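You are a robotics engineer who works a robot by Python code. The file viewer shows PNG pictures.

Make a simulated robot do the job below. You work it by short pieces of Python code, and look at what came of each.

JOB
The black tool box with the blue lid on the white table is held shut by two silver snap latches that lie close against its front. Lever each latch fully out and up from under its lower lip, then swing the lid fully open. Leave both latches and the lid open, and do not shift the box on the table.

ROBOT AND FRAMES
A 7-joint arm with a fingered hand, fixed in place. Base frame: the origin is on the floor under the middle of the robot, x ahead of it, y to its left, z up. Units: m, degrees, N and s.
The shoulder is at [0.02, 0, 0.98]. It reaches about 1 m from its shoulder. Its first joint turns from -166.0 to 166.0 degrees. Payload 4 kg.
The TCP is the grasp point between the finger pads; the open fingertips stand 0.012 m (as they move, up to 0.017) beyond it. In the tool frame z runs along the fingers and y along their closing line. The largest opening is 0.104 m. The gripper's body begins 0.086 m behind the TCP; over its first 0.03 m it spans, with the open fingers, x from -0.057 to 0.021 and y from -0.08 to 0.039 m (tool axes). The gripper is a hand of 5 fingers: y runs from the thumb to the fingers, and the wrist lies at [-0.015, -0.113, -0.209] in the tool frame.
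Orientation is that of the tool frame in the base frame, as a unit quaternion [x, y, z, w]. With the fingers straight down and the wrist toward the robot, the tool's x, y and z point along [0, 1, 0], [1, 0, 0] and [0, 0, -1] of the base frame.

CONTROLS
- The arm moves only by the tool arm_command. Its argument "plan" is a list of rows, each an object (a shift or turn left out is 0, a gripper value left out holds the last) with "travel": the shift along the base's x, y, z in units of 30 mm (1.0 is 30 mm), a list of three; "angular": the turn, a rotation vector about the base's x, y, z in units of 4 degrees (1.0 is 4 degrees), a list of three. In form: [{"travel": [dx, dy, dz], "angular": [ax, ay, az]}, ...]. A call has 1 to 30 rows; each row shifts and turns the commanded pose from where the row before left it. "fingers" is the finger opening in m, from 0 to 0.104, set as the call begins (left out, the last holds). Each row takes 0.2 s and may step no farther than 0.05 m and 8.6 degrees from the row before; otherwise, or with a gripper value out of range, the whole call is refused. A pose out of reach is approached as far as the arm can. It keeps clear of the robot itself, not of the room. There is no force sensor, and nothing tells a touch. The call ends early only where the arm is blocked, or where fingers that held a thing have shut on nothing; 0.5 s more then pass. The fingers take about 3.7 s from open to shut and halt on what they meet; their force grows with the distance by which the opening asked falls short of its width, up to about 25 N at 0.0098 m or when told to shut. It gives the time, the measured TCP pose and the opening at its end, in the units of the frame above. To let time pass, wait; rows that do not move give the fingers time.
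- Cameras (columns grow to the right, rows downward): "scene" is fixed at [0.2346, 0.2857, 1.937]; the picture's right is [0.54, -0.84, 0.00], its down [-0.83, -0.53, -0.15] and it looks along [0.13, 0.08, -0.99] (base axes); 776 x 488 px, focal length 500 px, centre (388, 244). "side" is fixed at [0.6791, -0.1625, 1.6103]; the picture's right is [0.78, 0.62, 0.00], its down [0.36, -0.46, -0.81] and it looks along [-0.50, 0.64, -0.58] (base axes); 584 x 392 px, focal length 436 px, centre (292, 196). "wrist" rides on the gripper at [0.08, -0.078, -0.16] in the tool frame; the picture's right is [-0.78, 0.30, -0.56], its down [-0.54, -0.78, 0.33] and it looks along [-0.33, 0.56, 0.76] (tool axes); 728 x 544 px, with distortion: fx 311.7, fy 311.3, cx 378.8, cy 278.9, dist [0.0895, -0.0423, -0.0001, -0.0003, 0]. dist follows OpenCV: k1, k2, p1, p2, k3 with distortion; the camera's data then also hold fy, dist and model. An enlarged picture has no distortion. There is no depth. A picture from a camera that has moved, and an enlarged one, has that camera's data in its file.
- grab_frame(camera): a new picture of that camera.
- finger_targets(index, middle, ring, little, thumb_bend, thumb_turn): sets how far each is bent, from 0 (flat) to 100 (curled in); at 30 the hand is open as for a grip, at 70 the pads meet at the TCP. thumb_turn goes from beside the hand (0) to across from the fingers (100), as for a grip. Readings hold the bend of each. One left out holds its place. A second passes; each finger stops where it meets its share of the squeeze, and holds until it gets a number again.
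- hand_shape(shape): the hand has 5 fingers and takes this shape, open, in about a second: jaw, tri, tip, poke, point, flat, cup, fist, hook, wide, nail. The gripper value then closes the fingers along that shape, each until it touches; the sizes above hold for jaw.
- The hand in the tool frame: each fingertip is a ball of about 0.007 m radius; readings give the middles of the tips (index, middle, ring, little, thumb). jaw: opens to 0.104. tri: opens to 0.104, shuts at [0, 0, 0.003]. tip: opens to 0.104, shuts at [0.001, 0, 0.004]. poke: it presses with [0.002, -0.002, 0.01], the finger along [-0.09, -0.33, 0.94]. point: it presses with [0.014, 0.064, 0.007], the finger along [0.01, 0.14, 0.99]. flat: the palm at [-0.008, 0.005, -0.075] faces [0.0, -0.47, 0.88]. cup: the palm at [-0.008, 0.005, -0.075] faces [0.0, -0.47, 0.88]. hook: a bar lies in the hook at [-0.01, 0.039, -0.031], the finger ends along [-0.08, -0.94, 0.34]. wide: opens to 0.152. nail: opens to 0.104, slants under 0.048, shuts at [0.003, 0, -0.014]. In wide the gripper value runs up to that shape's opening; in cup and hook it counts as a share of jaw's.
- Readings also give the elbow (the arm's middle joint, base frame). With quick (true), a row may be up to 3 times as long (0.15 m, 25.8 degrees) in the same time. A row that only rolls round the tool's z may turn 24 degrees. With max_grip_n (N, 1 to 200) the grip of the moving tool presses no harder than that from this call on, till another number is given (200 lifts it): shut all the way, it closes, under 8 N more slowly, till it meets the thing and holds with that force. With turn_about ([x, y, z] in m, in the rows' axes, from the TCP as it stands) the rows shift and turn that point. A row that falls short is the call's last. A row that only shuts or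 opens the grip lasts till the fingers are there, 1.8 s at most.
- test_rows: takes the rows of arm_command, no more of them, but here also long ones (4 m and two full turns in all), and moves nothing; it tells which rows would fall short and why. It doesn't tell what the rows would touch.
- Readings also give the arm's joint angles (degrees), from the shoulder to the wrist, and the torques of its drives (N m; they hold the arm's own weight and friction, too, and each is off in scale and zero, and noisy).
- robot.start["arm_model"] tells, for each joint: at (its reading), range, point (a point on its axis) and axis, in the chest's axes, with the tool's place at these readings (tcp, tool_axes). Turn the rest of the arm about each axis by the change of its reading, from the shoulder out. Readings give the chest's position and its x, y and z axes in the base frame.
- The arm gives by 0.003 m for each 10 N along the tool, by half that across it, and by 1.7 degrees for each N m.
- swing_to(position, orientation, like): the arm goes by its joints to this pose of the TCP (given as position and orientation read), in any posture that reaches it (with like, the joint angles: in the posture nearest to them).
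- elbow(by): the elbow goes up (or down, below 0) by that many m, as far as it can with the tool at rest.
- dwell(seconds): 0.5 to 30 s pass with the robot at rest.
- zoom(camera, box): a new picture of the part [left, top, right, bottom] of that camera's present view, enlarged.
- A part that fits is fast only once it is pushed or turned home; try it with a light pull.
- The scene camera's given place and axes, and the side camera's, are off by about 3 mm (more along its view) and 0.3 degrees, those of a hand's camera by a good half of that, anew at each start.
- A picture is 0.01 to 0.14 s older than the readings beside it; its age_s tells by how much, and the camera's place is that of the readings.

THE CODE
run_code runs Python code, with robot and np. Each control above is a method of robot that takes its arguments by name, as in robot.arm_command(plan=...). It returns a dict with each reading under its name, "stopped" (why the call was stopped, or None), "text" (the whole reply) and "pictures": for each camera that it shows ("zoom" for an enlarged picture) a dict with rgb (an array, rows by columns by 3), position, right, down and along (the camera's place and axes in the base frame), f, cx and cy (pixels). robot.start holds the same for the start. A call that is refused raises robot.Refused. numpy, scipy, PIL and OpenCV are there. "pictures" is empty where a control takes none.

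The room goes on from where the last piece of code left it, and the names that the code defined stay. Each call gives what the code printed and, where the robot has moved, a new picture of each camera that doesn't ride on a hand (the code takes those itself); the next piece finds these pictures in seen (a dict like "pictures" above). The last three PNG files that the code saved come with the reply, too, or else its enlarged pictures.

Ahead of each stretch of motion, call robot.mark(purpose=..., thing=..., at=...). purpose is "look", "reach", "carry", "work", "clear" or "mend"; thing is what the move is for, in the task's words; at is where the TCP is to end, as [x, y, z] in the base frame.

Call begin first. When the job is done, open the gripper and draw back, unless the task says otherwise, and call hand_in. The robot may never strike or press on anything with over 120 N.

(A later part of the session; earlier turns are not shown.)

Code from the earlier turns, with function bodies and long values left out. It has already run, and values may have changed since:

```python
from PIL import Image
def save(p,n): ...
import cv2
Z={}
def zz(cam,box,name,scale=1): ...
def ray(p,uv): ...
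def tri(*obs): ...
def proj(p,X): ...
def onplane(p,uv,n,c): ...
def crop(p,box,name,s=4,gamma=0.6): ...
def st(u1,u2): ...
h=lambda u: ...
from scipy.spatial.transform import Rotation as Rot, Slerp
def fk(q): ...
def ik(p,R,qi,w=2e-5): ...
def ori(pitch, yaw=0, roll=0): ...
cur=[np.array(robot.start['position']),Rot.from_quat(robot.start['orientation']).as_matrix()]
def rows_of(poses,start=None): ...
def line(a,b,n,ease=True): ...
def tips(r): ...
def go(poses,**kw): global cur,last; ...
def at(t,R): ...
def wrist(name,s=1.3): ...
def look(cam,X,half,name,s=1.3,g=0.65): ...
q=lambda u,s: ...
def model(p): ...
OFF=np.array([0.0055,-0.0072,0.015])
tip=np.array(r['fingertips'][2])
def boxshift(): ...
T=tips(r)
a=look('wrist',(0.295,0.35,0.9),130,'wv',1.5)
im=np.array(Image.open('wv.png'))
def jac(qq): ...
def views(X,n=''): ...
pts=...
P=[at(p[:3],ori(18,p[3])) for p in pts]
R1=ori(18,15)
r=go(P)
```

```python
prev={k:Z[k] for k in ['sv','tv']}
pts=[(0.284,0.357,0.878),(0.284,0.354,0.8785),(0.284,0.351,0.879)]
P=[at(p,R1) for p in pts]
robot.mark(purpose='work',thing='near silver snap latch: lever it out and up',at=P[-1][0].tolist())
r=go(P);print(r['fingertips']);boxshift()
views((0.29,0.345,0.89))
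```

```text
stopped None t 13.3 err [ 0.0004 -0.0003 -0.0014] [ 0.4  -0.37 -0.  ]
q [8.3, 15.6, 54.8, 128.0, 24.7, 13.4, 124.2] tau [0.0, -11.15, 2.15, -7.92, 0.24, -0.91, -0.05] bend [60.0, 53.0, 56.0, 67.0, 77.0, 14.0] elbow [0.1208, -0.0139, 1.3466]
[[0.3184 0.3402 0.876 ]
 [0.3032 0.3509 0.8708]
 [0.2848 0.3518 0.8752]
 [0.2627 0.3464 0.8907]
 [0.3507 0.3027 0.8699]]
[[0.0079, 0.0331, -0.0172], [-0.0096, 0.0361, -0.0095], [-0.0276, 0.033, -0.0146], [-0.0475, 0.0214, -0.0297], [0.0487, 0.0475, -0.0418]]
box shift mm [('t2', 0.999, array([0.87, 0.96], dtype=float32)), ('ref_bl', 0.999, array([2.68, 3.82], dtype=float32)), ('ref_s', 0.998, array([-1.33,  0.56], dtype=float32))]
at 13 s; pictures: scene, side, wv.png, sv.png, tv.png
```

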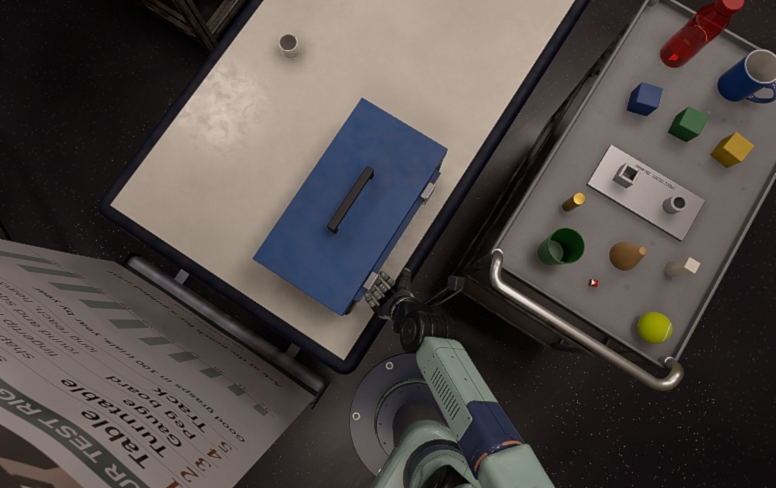

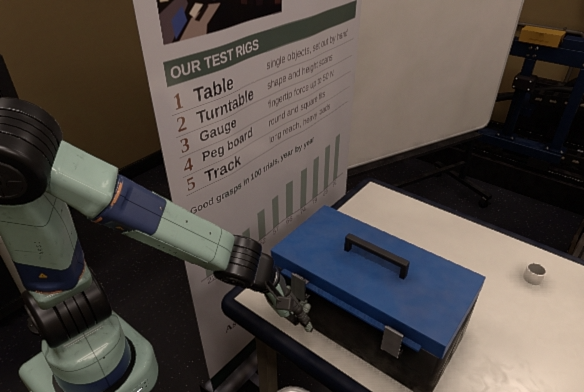

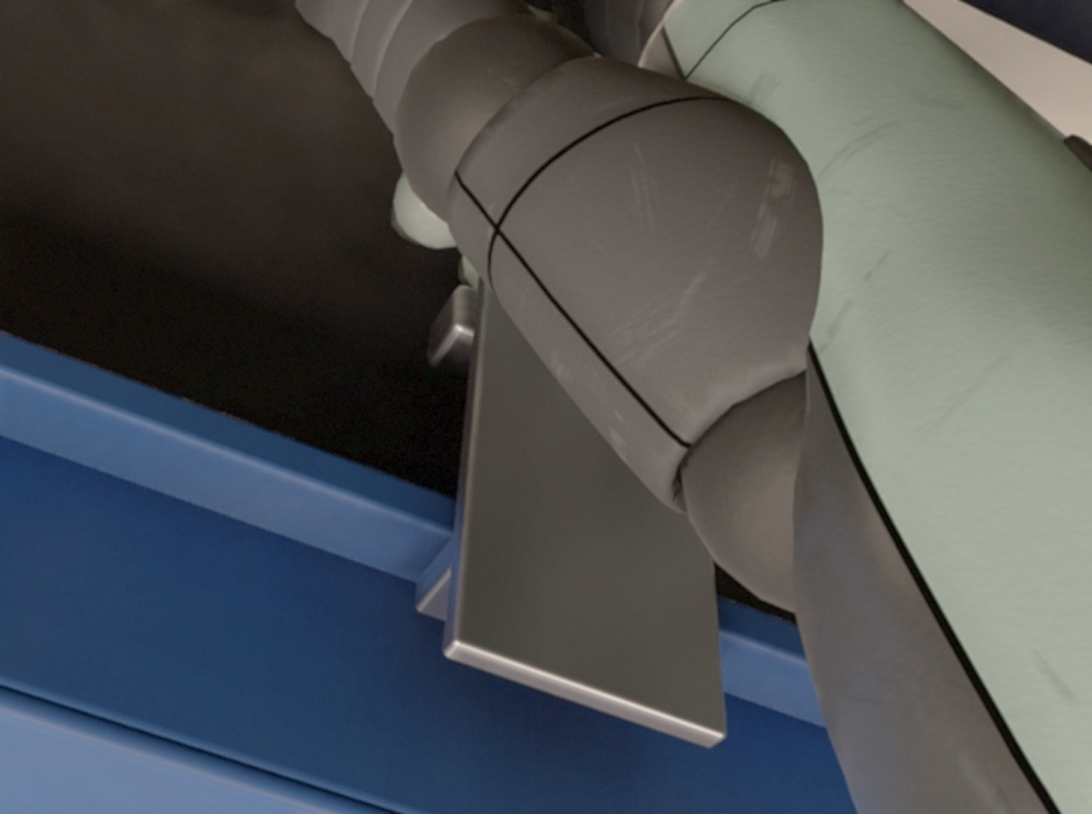

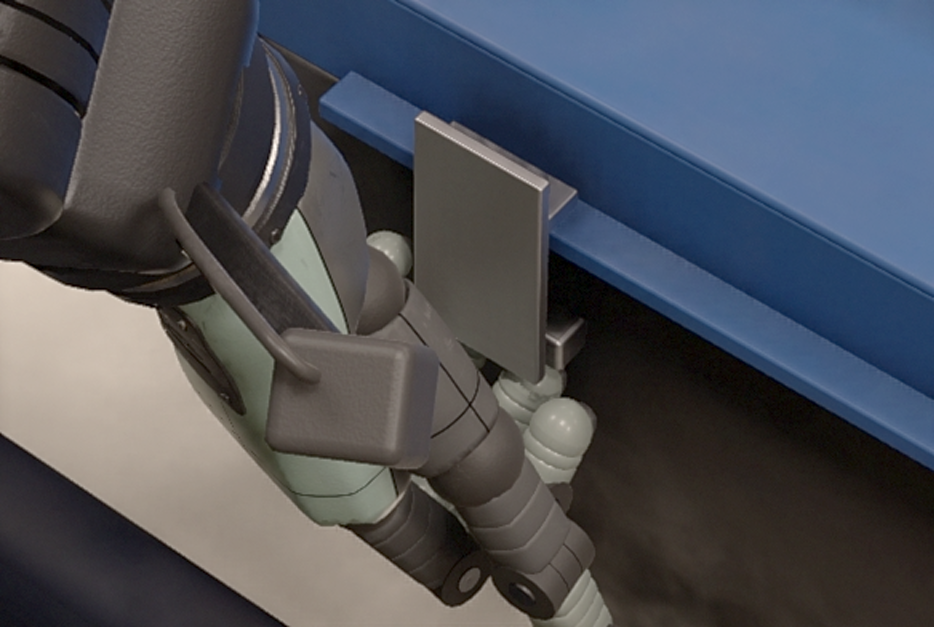

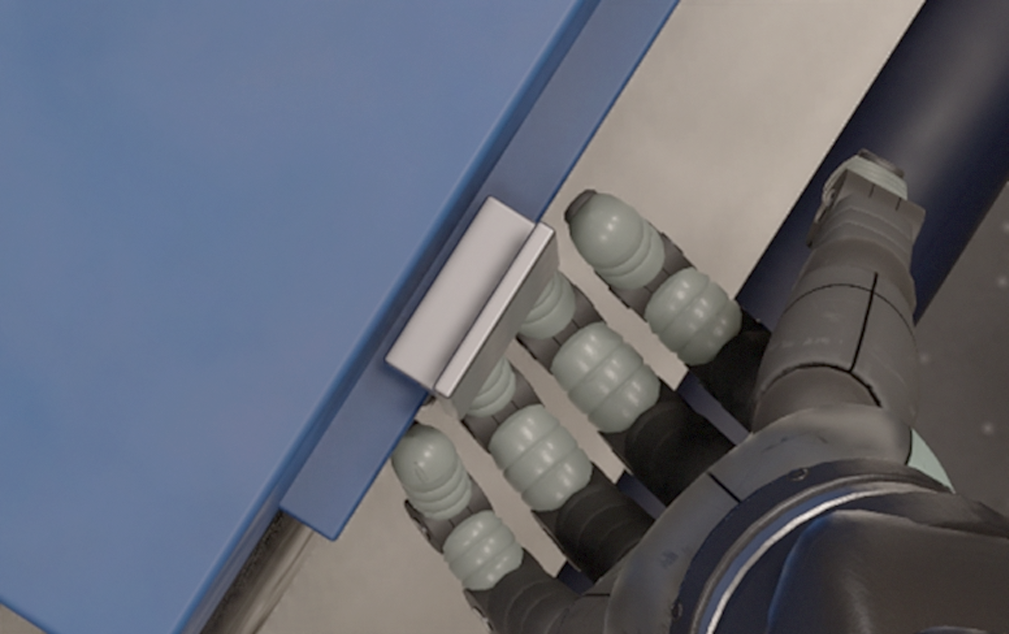

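```python
def gray(p): return cv2.GaussianBlur((cv2.cvtColor(np.asarray(p['rgb']).astype('uint8'),cv2.COLOR_RGB2GRAY).astype('float32')/255)**0.6,(0,0),0.8)
def track(pa,ua,pb,ub,h=8):
    t=cv2.getRectSubPix(gray(pa),(2*h+1,2*h+1),tuple(map(float,ua)));G=gray(pb)
    M=np.array([[1,0,ub[0]-h],[0,1,ub[1]-h]],'float32')
    c,M=cv2.findTransformECC(t,G,M,cv2.MOTION_TRANSLATION,(3,100,1e-6),None,1);return M[:,2]+h,c
for n,(s0,s1_,t0,t1_) in {'plate TL':((429,104),(416,118),(413,379),(440,392)),'plate TR':((555,175),(542,189),(526,215),(550,227)),'plate BR':((549,366),(537,380),(535,255),(558,266)),'hook R':((586,177),(574,191),(467,187),(492,199)),'ledge L':((336,88),(323,102),(307,522),(334,537))}.items():
    try:
        a0=q(s0,1.6);b0=q(t0,1.3)
        a1,c1=track(prev['sv'],a0,Z['sv'],q(s1_,1.6));b1,c2=track(prev['tv'],b0,Z['tv'],q(t1_,1.3))
        print(n,a1-a0,b1-b0,round(c1,2),round(c2,2),(tri((Z['sv'],a1),(Z['tv'],b1))[0]-tri((prev['sv'],a0),(prev['tv'],b0))[0])*1000)
    except Exception as e: print(n,'fail')
a0=q((578,328),1.6);a1,c=track(prev['sv'],a0,Z['sv'],q((566,340),1.6));print('block',a1-a0,c)
look('side',np.array([0.3,0.345,0.885])-OFF,20,'sx',2);look('wrist',(0.305,0.35,0.885),40,'wx',1.3)
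```

```text
plate TL [-8.1068  8.5227] [19.3453 10.2012] 1.0 0.99 [ 0.3862 -5.1777 -0.0069]
plate TR [-7.1037  8.3529] [18.0215  9.4858] 0.99 0.99 [ 0.4034 -4.7896 -0.0596]
plate BR [-6.8768  8.1627] [17.0634  9.9645] 0.93 0.99 [ 0.2873 -4.874   0.0631]
hook R [-7.3124  8.0635] [17.6257  9.912 ] 1.0 1.0 [ 0.2653 -4.8347 -0.0303]
ledge L [-8.9578  8.685 ] [20.2036 11.2154] 0.95 0.99 [ 0.2985 -5.566   0.009 ]
block [-7.1104  8.3173] 0.98476648060184
at 13 s; pictures: sx.png, wx.png
```

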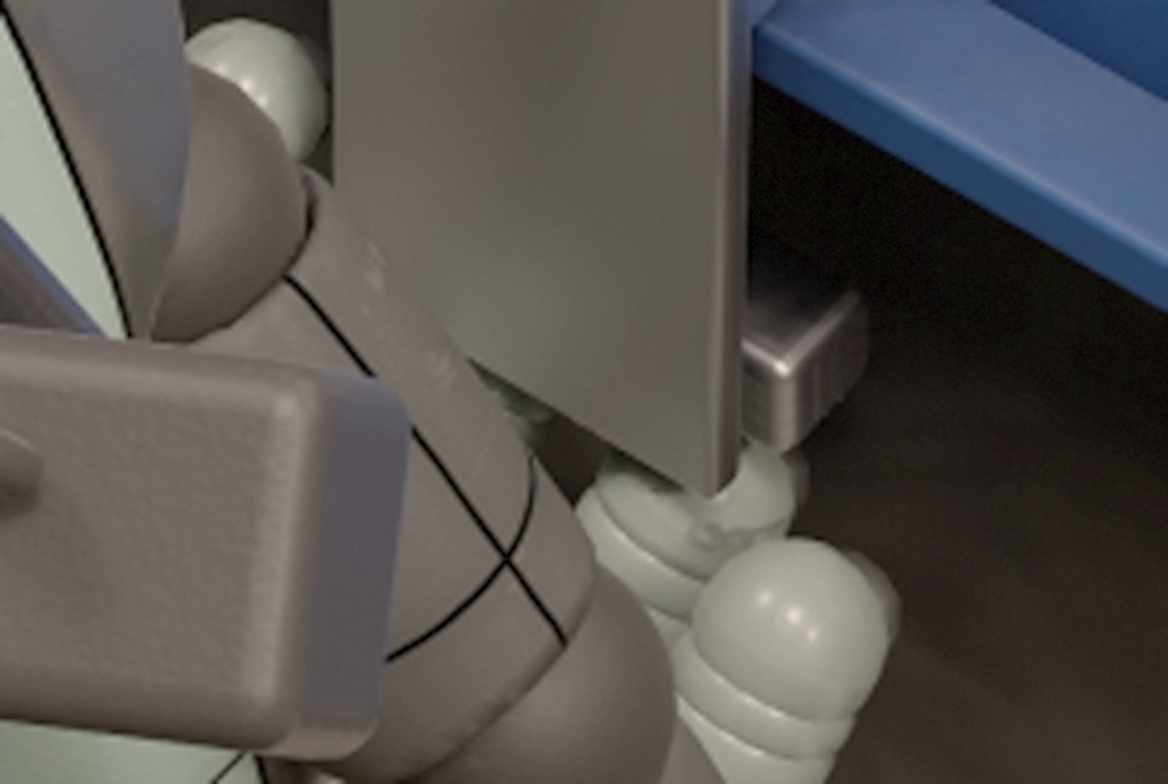

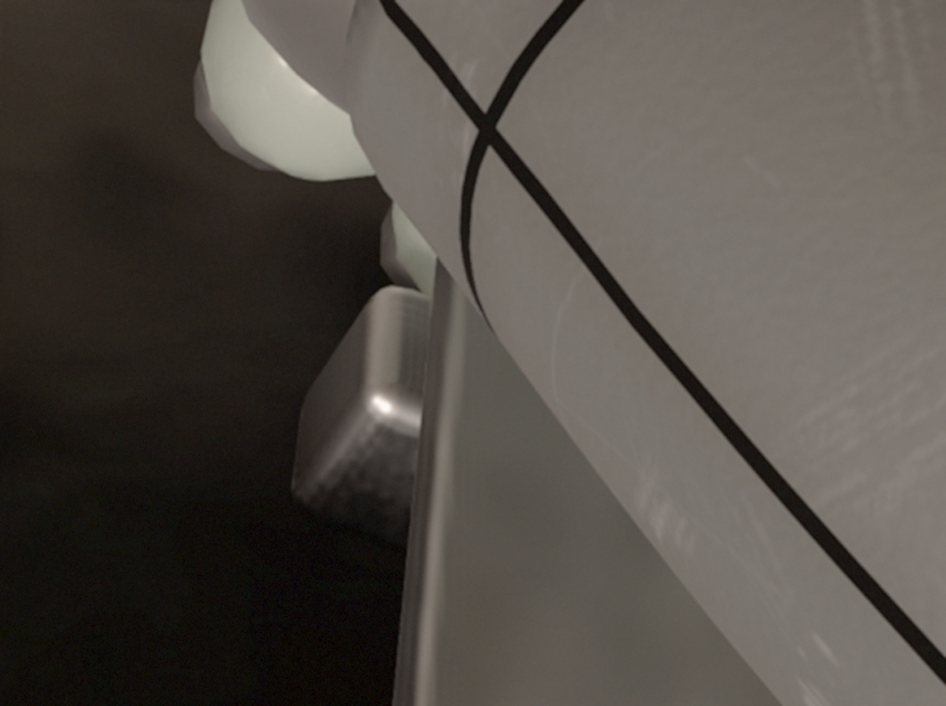

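```python
pts=[(0.284,0.354,0.879),(0.284,0.357,0.879),(0.284,0.3595,0.8785),(0.284,0.3595,0.875),(0.284,0.357,0.8715),(0.284,0.353,0.8715)]
P=[at(p,R1) for p in pts]
robot.mark(purpose='mend',thing='tool box back to its place, fingertip to the lip of the near latch',at=P[-1][0].tolist())
r=go(P);print(r['fingertips']);boxshift()
views((0.29,0.345,0.89))
FE={'plate TL':((429,104),(413,379)),'plate TR':((555,175),(526,215)),'plate BR':((549,366),(535,255)),'hook R':((586,177),(467,187)),'ledge L':((336,88),(307,522))}
def coarse(pa,ua,pb,h=10,s=45):
    t=cv2.getRectSubPix(gray(pa),(2*h+1,2*h+1),tuple(map(float,ua)));G=cv2.getRectSubPix(gray(pb),(2*s+1,2*s+1),tuple(map(float,ua)))
    m=cv2.matchTemplate(G,t,cv2.TM_CCOEFF_NORMED);j=cv2.minMaxLoc(m)[3];return np.array(ua)+np.array(j)-(s-h)
def latchmove():
    for n,(s0,t0) in FE.items():
        try:
            a0=q(s0,1.6);b0=q(t0,1.3)
            a1,c1=track(prev['sv'],a0,Z['sv'],coarse(prev['sv'],a0,Z['sv']));b1,c2=track(prev['tv'],b0,Z['tv'],coarse(prev['tv'],b0,Z['tv']))
            print(n,a1-a0,b1-b0,round(c1,2),round(c2,2),(tri((Z['sv'],a1),(Z['tv'],b1))[0]-tri((prev['sv'],a0),(prev['tv'],b0))[0])*1000)
        except Exception as e: print(n,'fail')
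latchmove()
```

```text
stopped None t 15.3 err [-0.0009  0.0003 -0.001 ] [ 0.33 -0.2  -0.04]
q [6.2, 16.9, 53.1, 128.0, 23.8, 12.2, 124.9] tau [0.46, -11.77, 2.22, -6.35, 0.14, -0.44, -0.1] bend [60.0, 53.0, 62.0, 67.0, 77.0, 14.0] elbow [0.131, -0.0105, 1.3421]
[[0.317  0.3427 0.869 ]
 [0.3014 0.3531 0.8634]
 [0.2828 0.3549 0.8742]
 [0.2613 0.349  0.8838]
 [0.3492 0.3053 0.8628]]
[[0.0079, 0.0331, -0.0172], [-0.0099, 0.0366, -0.0098], [-0.0283, 0.0272, -0.016], [-0.0475, 0.0214, -0.0297], [0.0487, 0.0475, -0.0418]]
box shift mm [('t2', 1.0, array([0.24, 0.31], dtype=float32)), ('ref_bl', 0.999, array([0.82, 1.2 ], dtype=float32)), ('ref_s', 0.999, array([-0.41,  0.09], dtype=float32))]
plate TL [-2.9752  4.4176] [9.2546 3.9505] 1.0 0.99 [ 0.4108 -2.3125 -0.1792]
plate TR [-2.7671  3.8688] [8.7651 3.5242] 0.97 1.0 [ 0.4041 -2.1998  0.0966]
plate BR [-29.0409  13.1589] [8.0526 6.3299] 0.85 0.98 [-3.5348 -5.4898 -4.1727]
hook R [-2.9917  3.9321] [8.6593 3.807 ] 1.0 1.0 [ 0.3292 -2.252   0.028 ]
ledge L [-3.8886  4.2053] [9.6764 4.4633] 0.95 0.99 [ 0.2997 -2.5709  0.0029]
at 15 s; pictures: scene, side, wv.png, sv.png, tv.png
```

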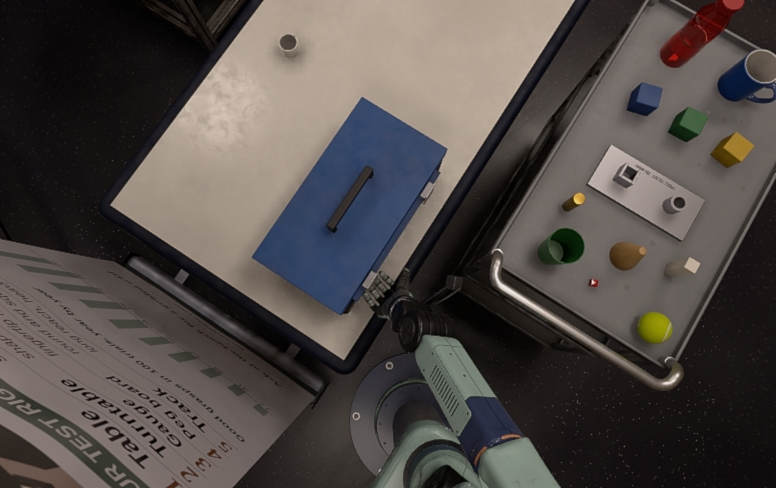

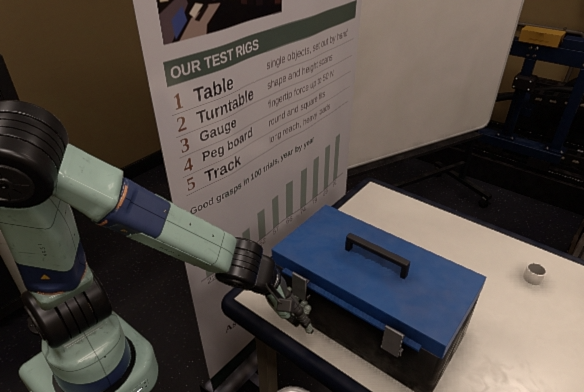

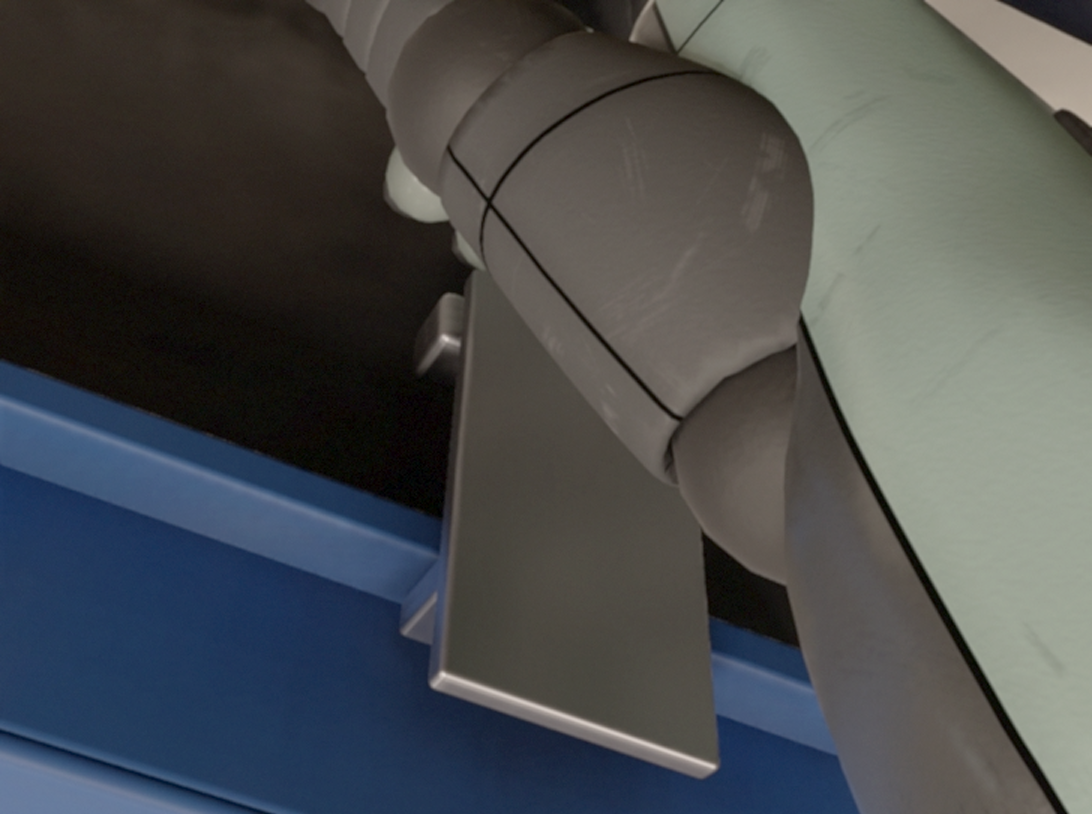

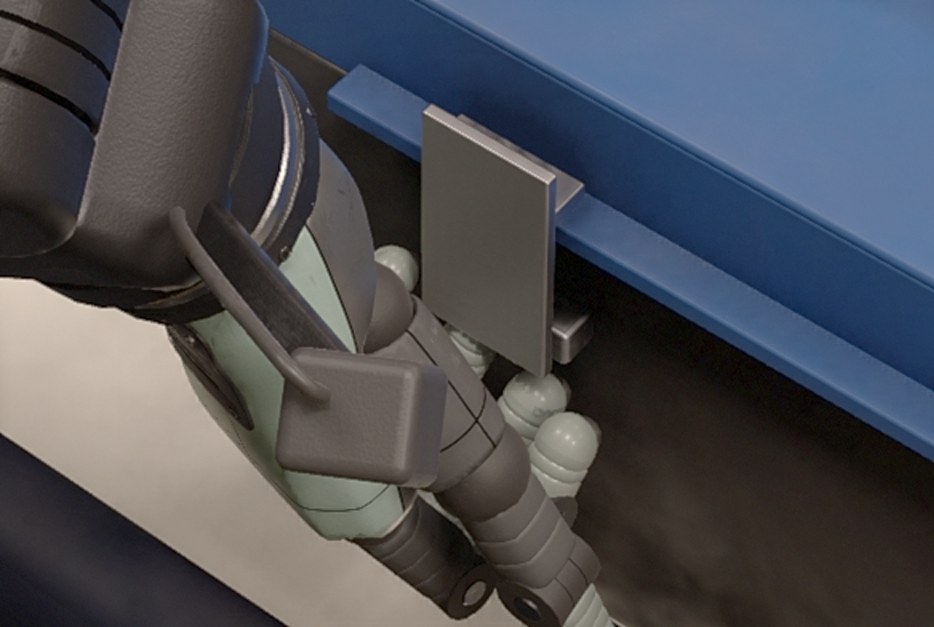

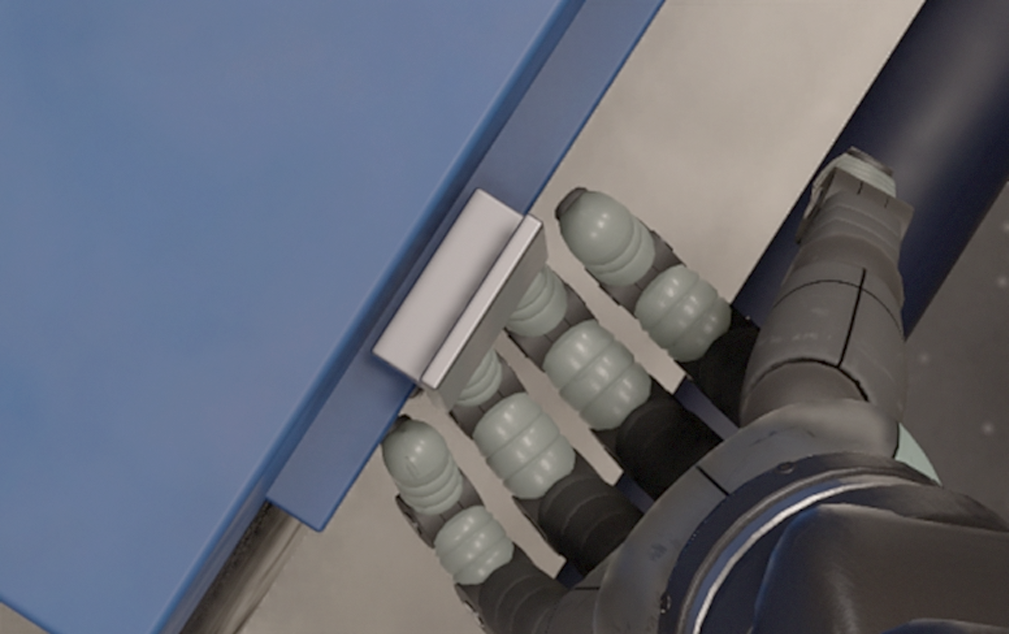

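```python
look('side',np.array([0.292,0.345,0.878])-OFF,18,'sx',2,0.55)
a=look('wrist',(0.305,0.355,0.93),40,'wx',1.3,0.55)
a=look('wrist',(0.49,0.355,0.90),70,'wy',1.3,0.55) if proj(robot.grab_frame(camera='wrist')['pictures']['wrist'],np.array([0.49,0.355,0.90]))[0][0]>-40 else None
T=tips(r)
for i,(u1,u2) in {0:((600,227),(562,442)),3:((415,454),(392,272))}.items():
    x,e=tri((Z['tv'],q(u1,1.3)),(Z['sv'],q(u2,1.6)));print(x,e,T[i]-x)
print(tri((Z['tv'],q((547,260),1.3)),(Z['sv'],q((543,377),1.6))))
```

```text
[0.3126 0.3498 0.855 ] [0.0016, 0.0016] [ 0.0044 -0.0071  0.014 ]
[0.2563 0.3557 0.869 ] [0.0021, 0.0021] [ 0.0051 -0.0067  0.0148]
(array([0.3017, 0.355 , 0.8649]), [0.0025, 0.0025])
at 15 s; pictures: sx.png, wx.png, wy.png
```

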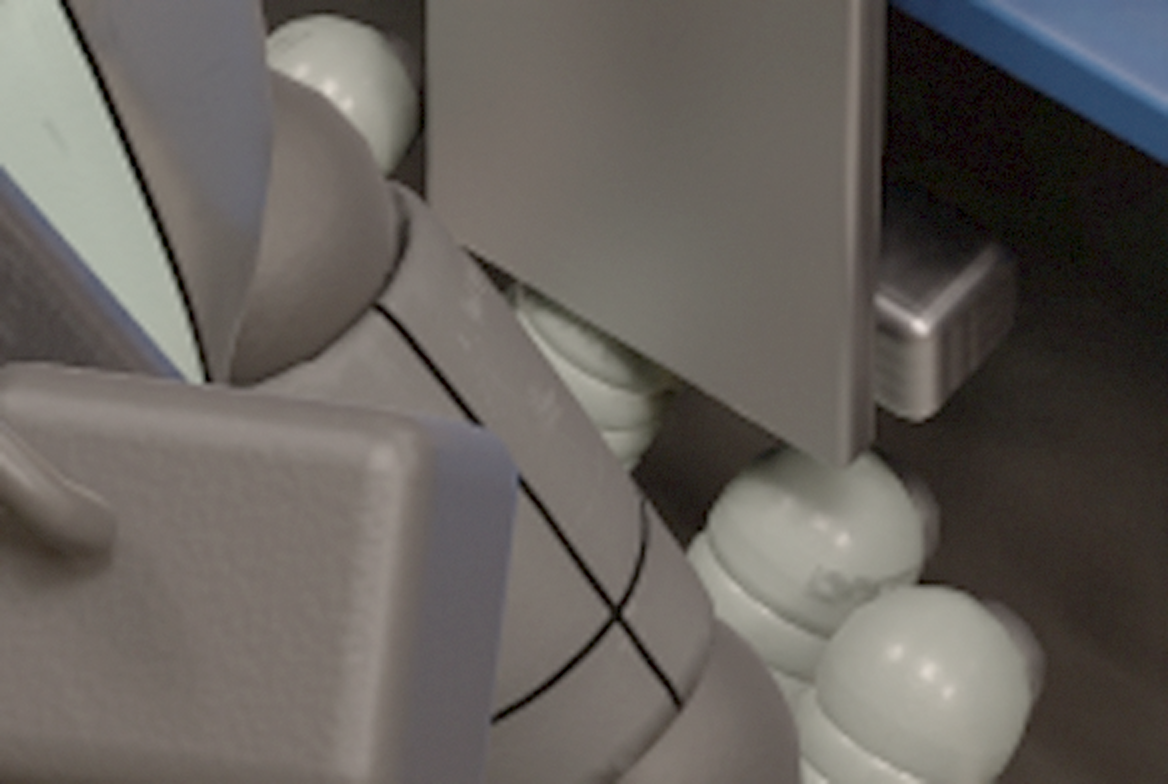

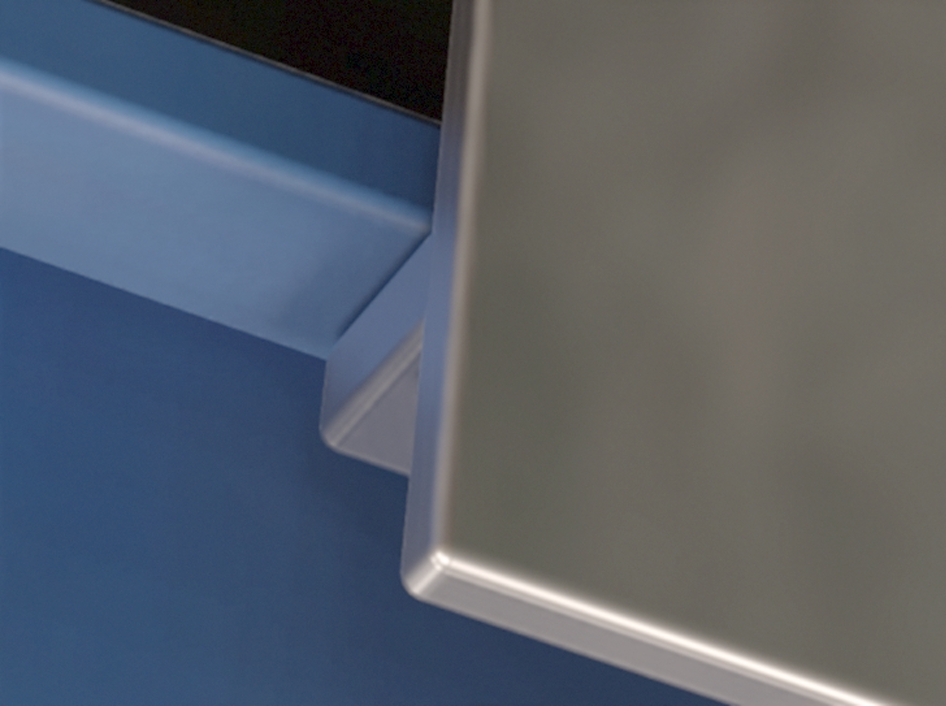

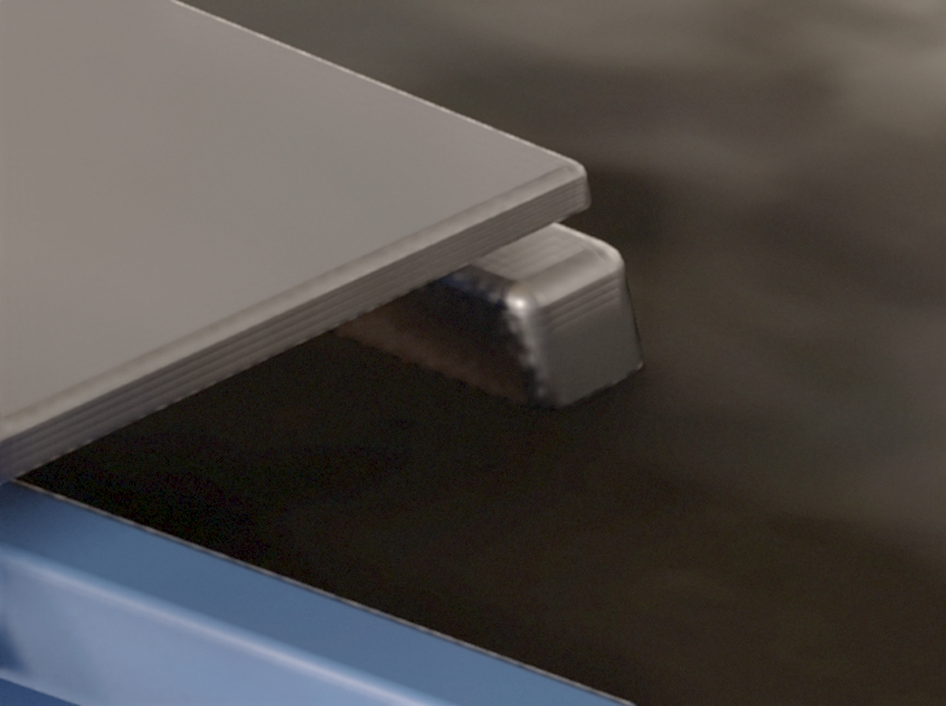

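```python
OFF=np.array([0.005,-0.0073,0.0147])
pts=[(0.284,0.3555,0.870),(0.284,0.356,0.865),(0.284,0.354,0.859),(0.284,0.347,0.856),(0.284,0.336,0.859),(0.282,0.326,0.870),(0.279,0.321,0.890),(0.275,0.32,0.915),(0.27,0.322,0.945),(0.266,0.33,0.975),(0.263,0.342,1.002),(0.261,0.354,1.022),(0.26,0.362,1.034),(0.26,0.365,1.04)]
P=[at(p,R1) for p in pts]
robot.mark(purpose='mend',thing='near silver snap latch, its free edge',at=P[-1][0].tolist())
r=go(P);print(r['fingertips']);boxshift()
views((0.29,0.345,0.91),'b')
```

```text
stopped None t 19.0 err [-0.0002 -0.0014 -0.0005] [-0.07 -0.02 -0.22]
q [34.0, -23.4, 64.2, 115.7, 54.2, 57.3, 114.3] tau [0.11, 4.4, -2.28, -8.34, 0.59, -0.28, -0.1] bend [60.0, 53.0, 58.0, 67.0, 77.0, 14.0] elbow [-0.1084, 0.0849, 1.3302]
[[0.2935 0.3528 1.0382]
 [0.2779 0.3633 1.0325]
 [0.2598 0.3653 1.0393]
 [0.2379 0.3594 1.0531]
 [0.3256 0.3153 1.0321]]
[[0.0079, 0.0331, -0.0172], [-0.0099, 0.0366, -0.0098], [-0.0279, 0.031, -0.0146], [-0.0475, 0.0214, -0.0297], [0.0487, 0.0475, -0.0418]]
box shift mm [('t2', 1.0, array([0.24, 0.32], dtype=float32)), ('ref_bl', 0.999, array([0.82, 1.2 ], dtype=float32)), ('ref_s', 0.999, array([-0.42,  0.11], dtype=float32))]
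at 19 s; pictures: scene, side, wvb.png, svb.png, tvb.png
```

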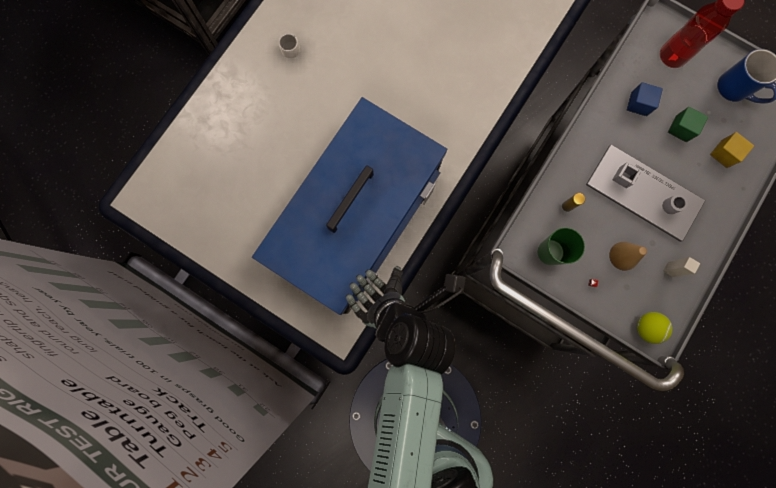

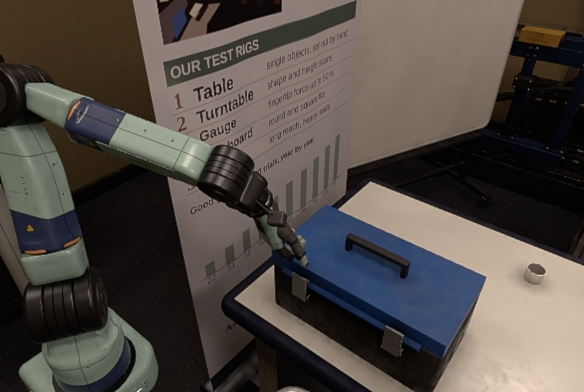

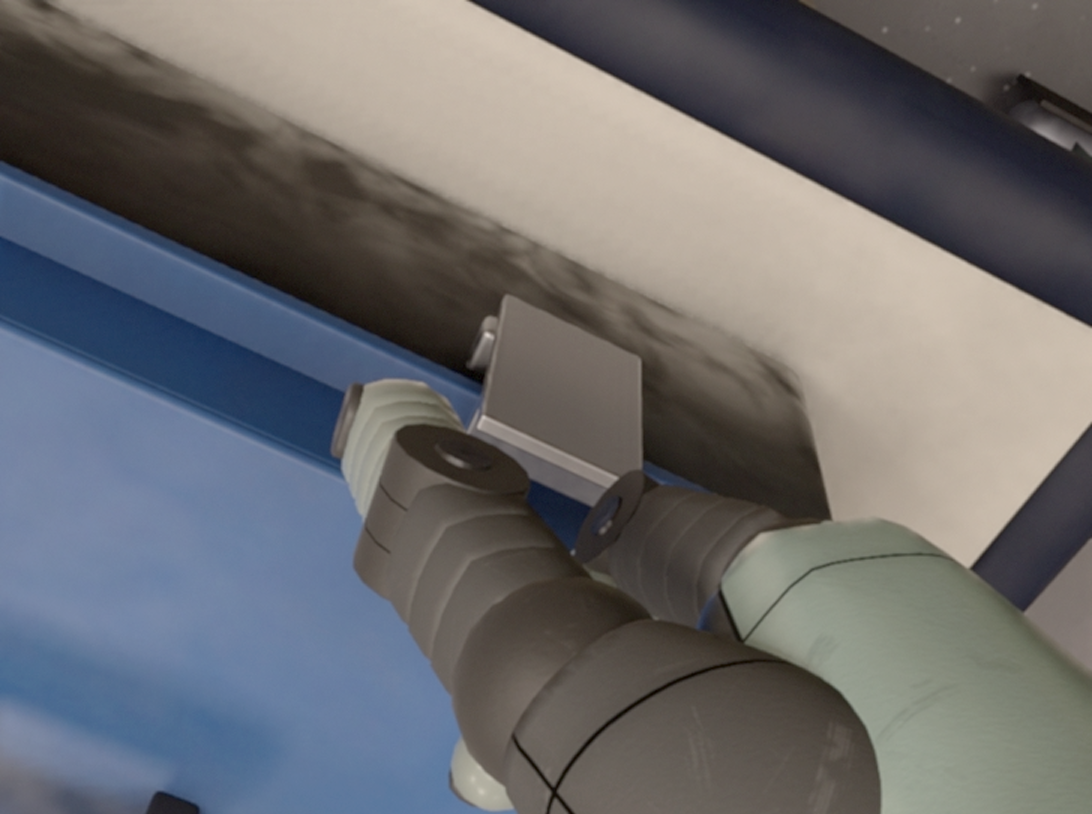

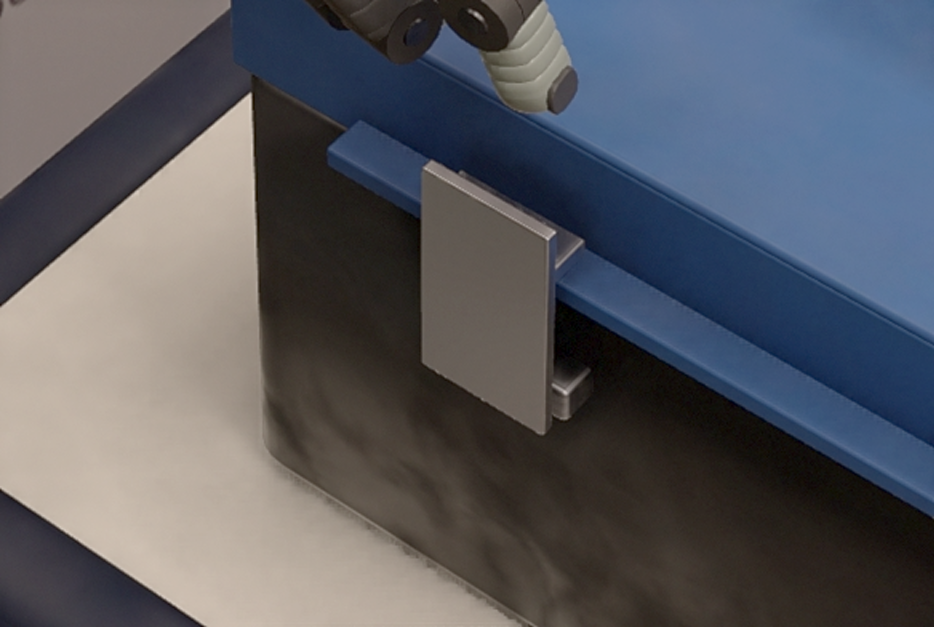

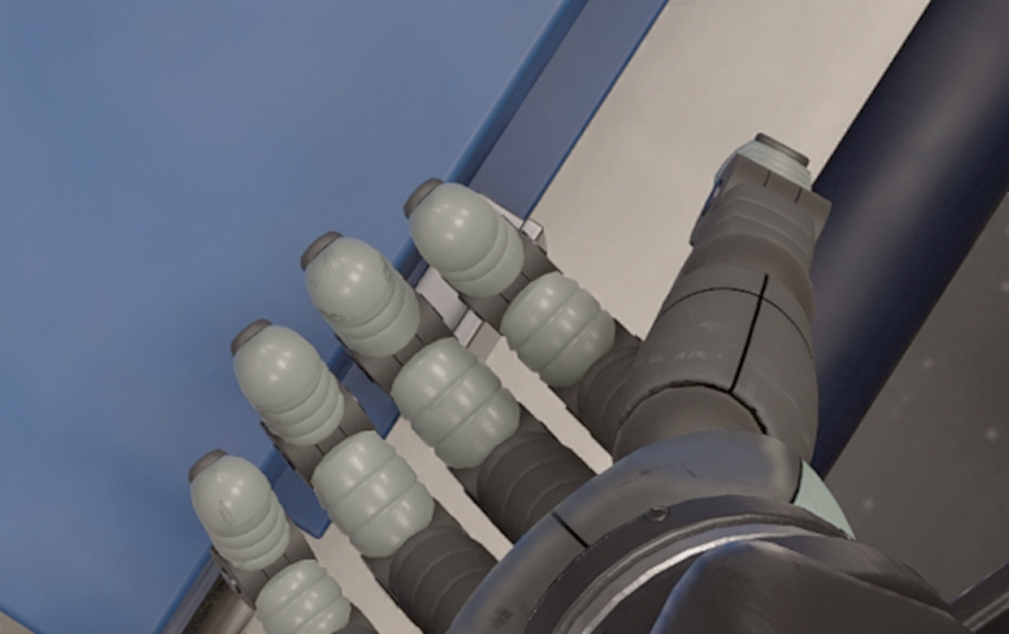

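```python
robot.mark(purpose='reach',thing='near silver snap latch, its free edge',at=[0.29,0.42,1.02])
r=robot.finger_targets(index=4);print(r['text']);print(tips(r))
T=tips(r)
look('side',T[0]-OFF,50,'sv',1.6);look('wrist',T[0],110,'wv',1.3)
```

```text
t: 20.4
position: [0.2927, 0.3807, 1.0642]
orientation: [0.802, -0.107, 0.078, -0.583]
grip_width: 0.0369
shape: fingers
bend: [35.0, 53.0, 58.0, 67.0, 77.0, 14.0]
fingertips: [[0.0082, 0.0574, -0.0107], [-0.0099, 0.0366, -0.0098], [-0.0279, 0.031, -0.0146], [-0.0475, 0.0214, -0.0297], [0.0487, 0.0475, -0.0418]]
joint angles: [34.1, -23.4, 64.2, 115.8, 54.4, 57.4, 114.2]
joint torques: [-0.16, 4.88, -2.44, -8.08, 0.53, -0.38, -0.06]
elbow: [-0.1064, 0.0849, 1.3291]
chest position: [0.0002, 0.0005, 0.9801]
chest axes: [[1.0, 0.0, 0.0], [0.0, 1.0, 0.0], [0.0, 0.0, 1.0]]
[[0.2933 0.3516 1.0129]
 [0.2777 0.3634 1.0324]
 [0.2596 0.3654 1.0392]
 [0.2377 0.3595 1.053 ]
 [0.3254 0.3154 1.0319]]
at 20 s; pictures: scene, side, sv.png, wv.png
```

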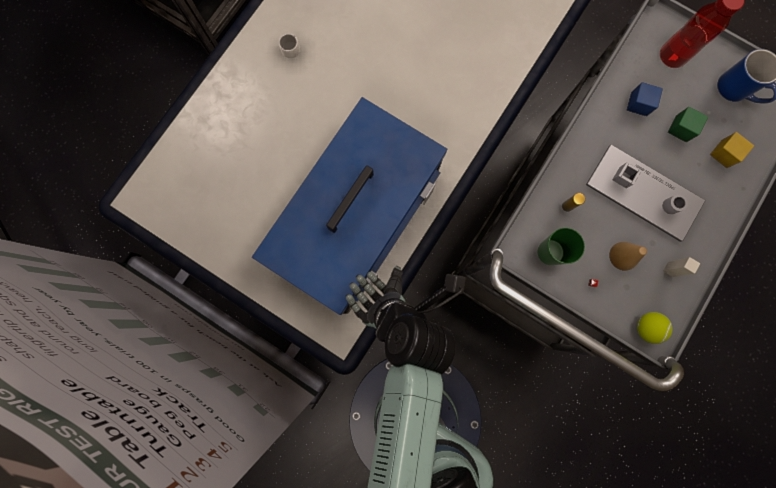

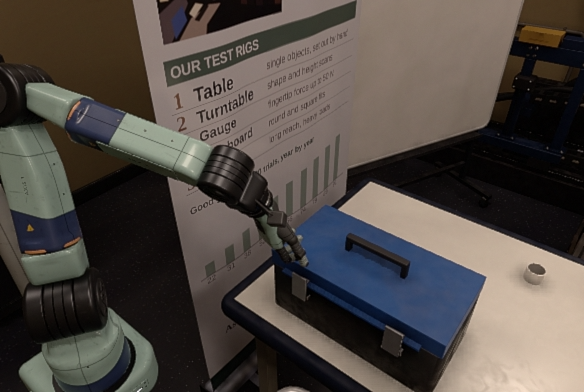

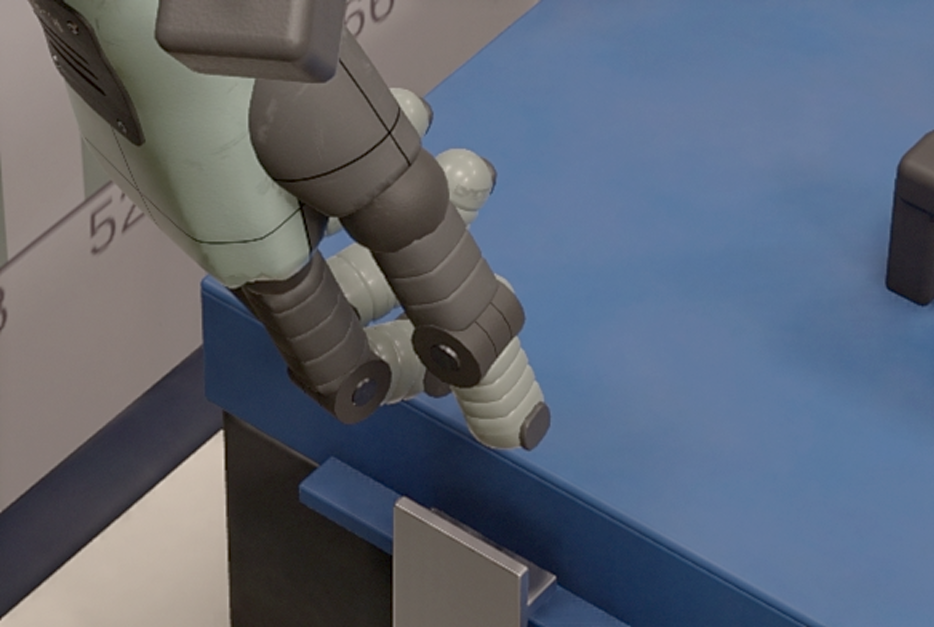

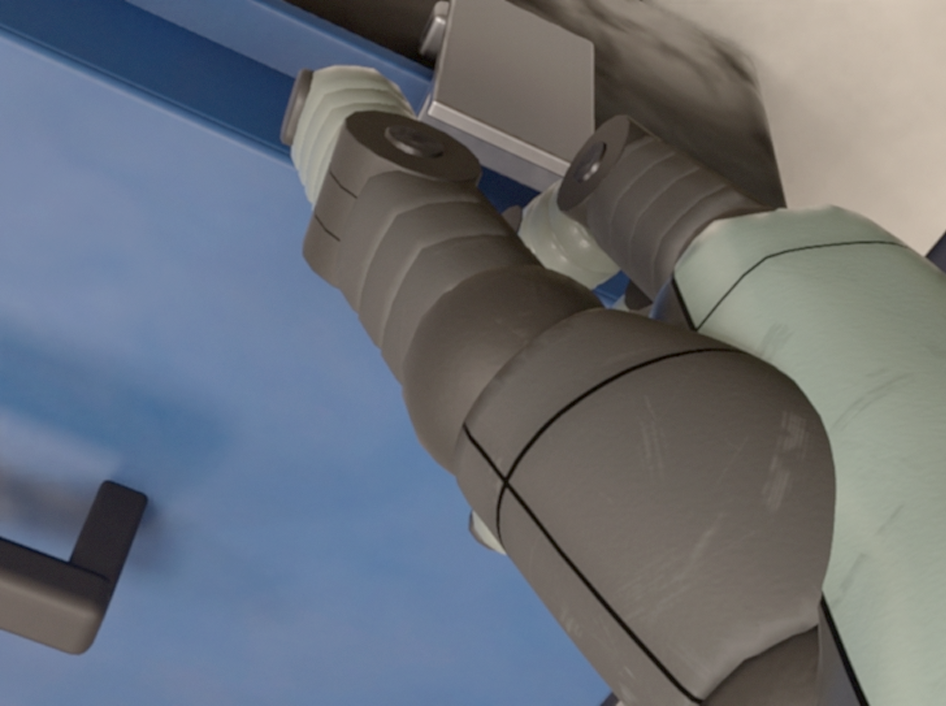

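```python
r2=robot.grab_frame(camera='wrist');print(r2['text'],r2.keys())
look('side',T[0]-OFF,50,'sv',1.6);look('wrist',T[0],110,'wv',1.3)
```

```text
taken dict_keys(['stopped', 'text', 'taken', 'pictures'])
at 20 s; pictures: sv.png, wv.png
```

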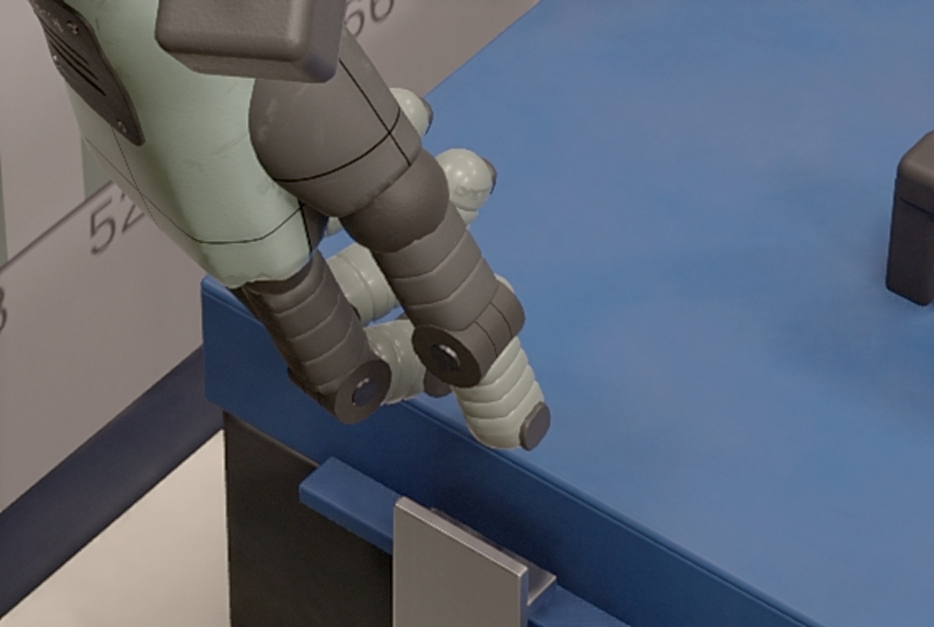

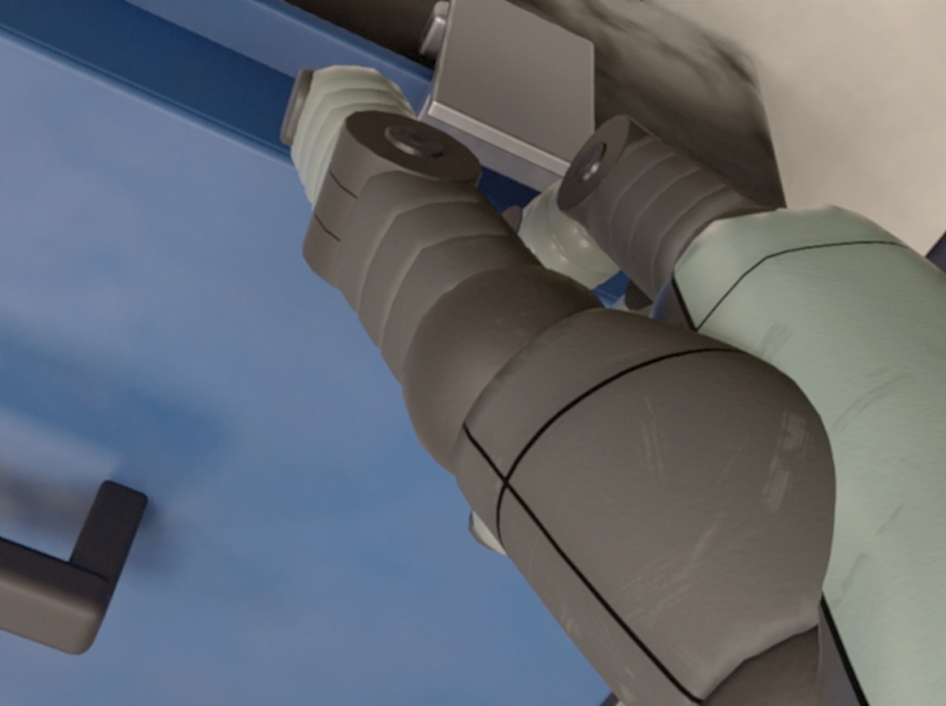

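```python
R2=ori(74,-90,5);tip=np.array([0.014,0.063,0.0])
goal=at((0.289,0.357,0.968),R2)
robot.mark(purpose='reach',thing='near silver snap latch, its free edge',at=goal[0].tolist())
r=robot.hand_shape(shape='point');print(r['bend'],r['fingertips']);print(tips(r))
t0=cur[0]+cur[1]@tip;sl=Slerp([0,1],Rot.from_matrix([cur[1],R2]))
ang=np.degrees((Rot.from_matrix(R2@cur[1].T)).magnitude());print(ang,t0)
n=int(np.ceil(ang*1.25/8.2));P=[]
for i in range(1,n+1):
    s=i/n;s=0.5*s+0.5*(3*s*s-2*s**3);t=t0+(np.array([0.289,0.357,0.968])-t0)*np.array([s,s,s**3])
    P.append(at(t,sl(min(s,1)).as_matrix()))
tr=robot.test_rows(plan=rows_of(P))['text'];print(tr)
if tr.startswith('every'):
    r=go(P);print(r['fingertips']);views((0.29,0.355,0.94))
```

```text
[28.0, 98.0, 97.0, 96.0, 100.0, 59.0] [[0.0141, 0.0641, 0.0005], [-0.0093, -0.0074, -0.055], [-0.0252, -0.0088, -0.059], [-0.0371, -0.0102, -0.0615], [0.018, 0.0327, -0.027]]
[[0.3013 0.3583 1.0032]
 [0.2707 0.3347 1.0883]
 [0.2545 0.3356 1.0909]
 [0.2425 0.3368 1.093 ]
 [0.3008 0.3414 1.0415]]
112.82095970330444 [0.3016 0.3596 1.0049]
every row is in reach
fingertips at the last pose, as now bent (base frame): [[0.289, 0.356, 0.967], [0.236, 0.327, 1.038], [0.235, 0.31, 1.041], [0.235, 0.298, 1.043], [0.267, 0.357, 1.002]]
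stopped None t 26.1 err [ 0.0002 -0.001  -0.0002] [ 0.15  0.37 -0.05]
q [29.2, -17.9, 79.7, 113.8, 5.4, 52.7, 51.1] tau [-0.4, 5.14, -2.26, -7.81, -0.45, -0.61, -0.08] bend [29.0, 100.0, 100.0, 100.0, 98.0, 87.0] elbow [-0.0847, 0.0573, 1.3426]
[[0.2893 0.3557 0.9669]
 [0.2372 0.3267 1.0391]
 [0.236  0.3099 1.0446]
 [0.2377 0.2978 1.0474]
 [0.2668 0.3571 1.0025]]
[[0.0137, 0.0634, 0.0005], [-0.0088, -0.0076, -0.0564], [-0.025, -0.0107, -0.0627], [-0.0368, -0.0101, -0.0669], [0.0183, 0.0318, -0.0271]]
at 26 s; pictures: scene, side, wv.png, sv.png, tv.png
```

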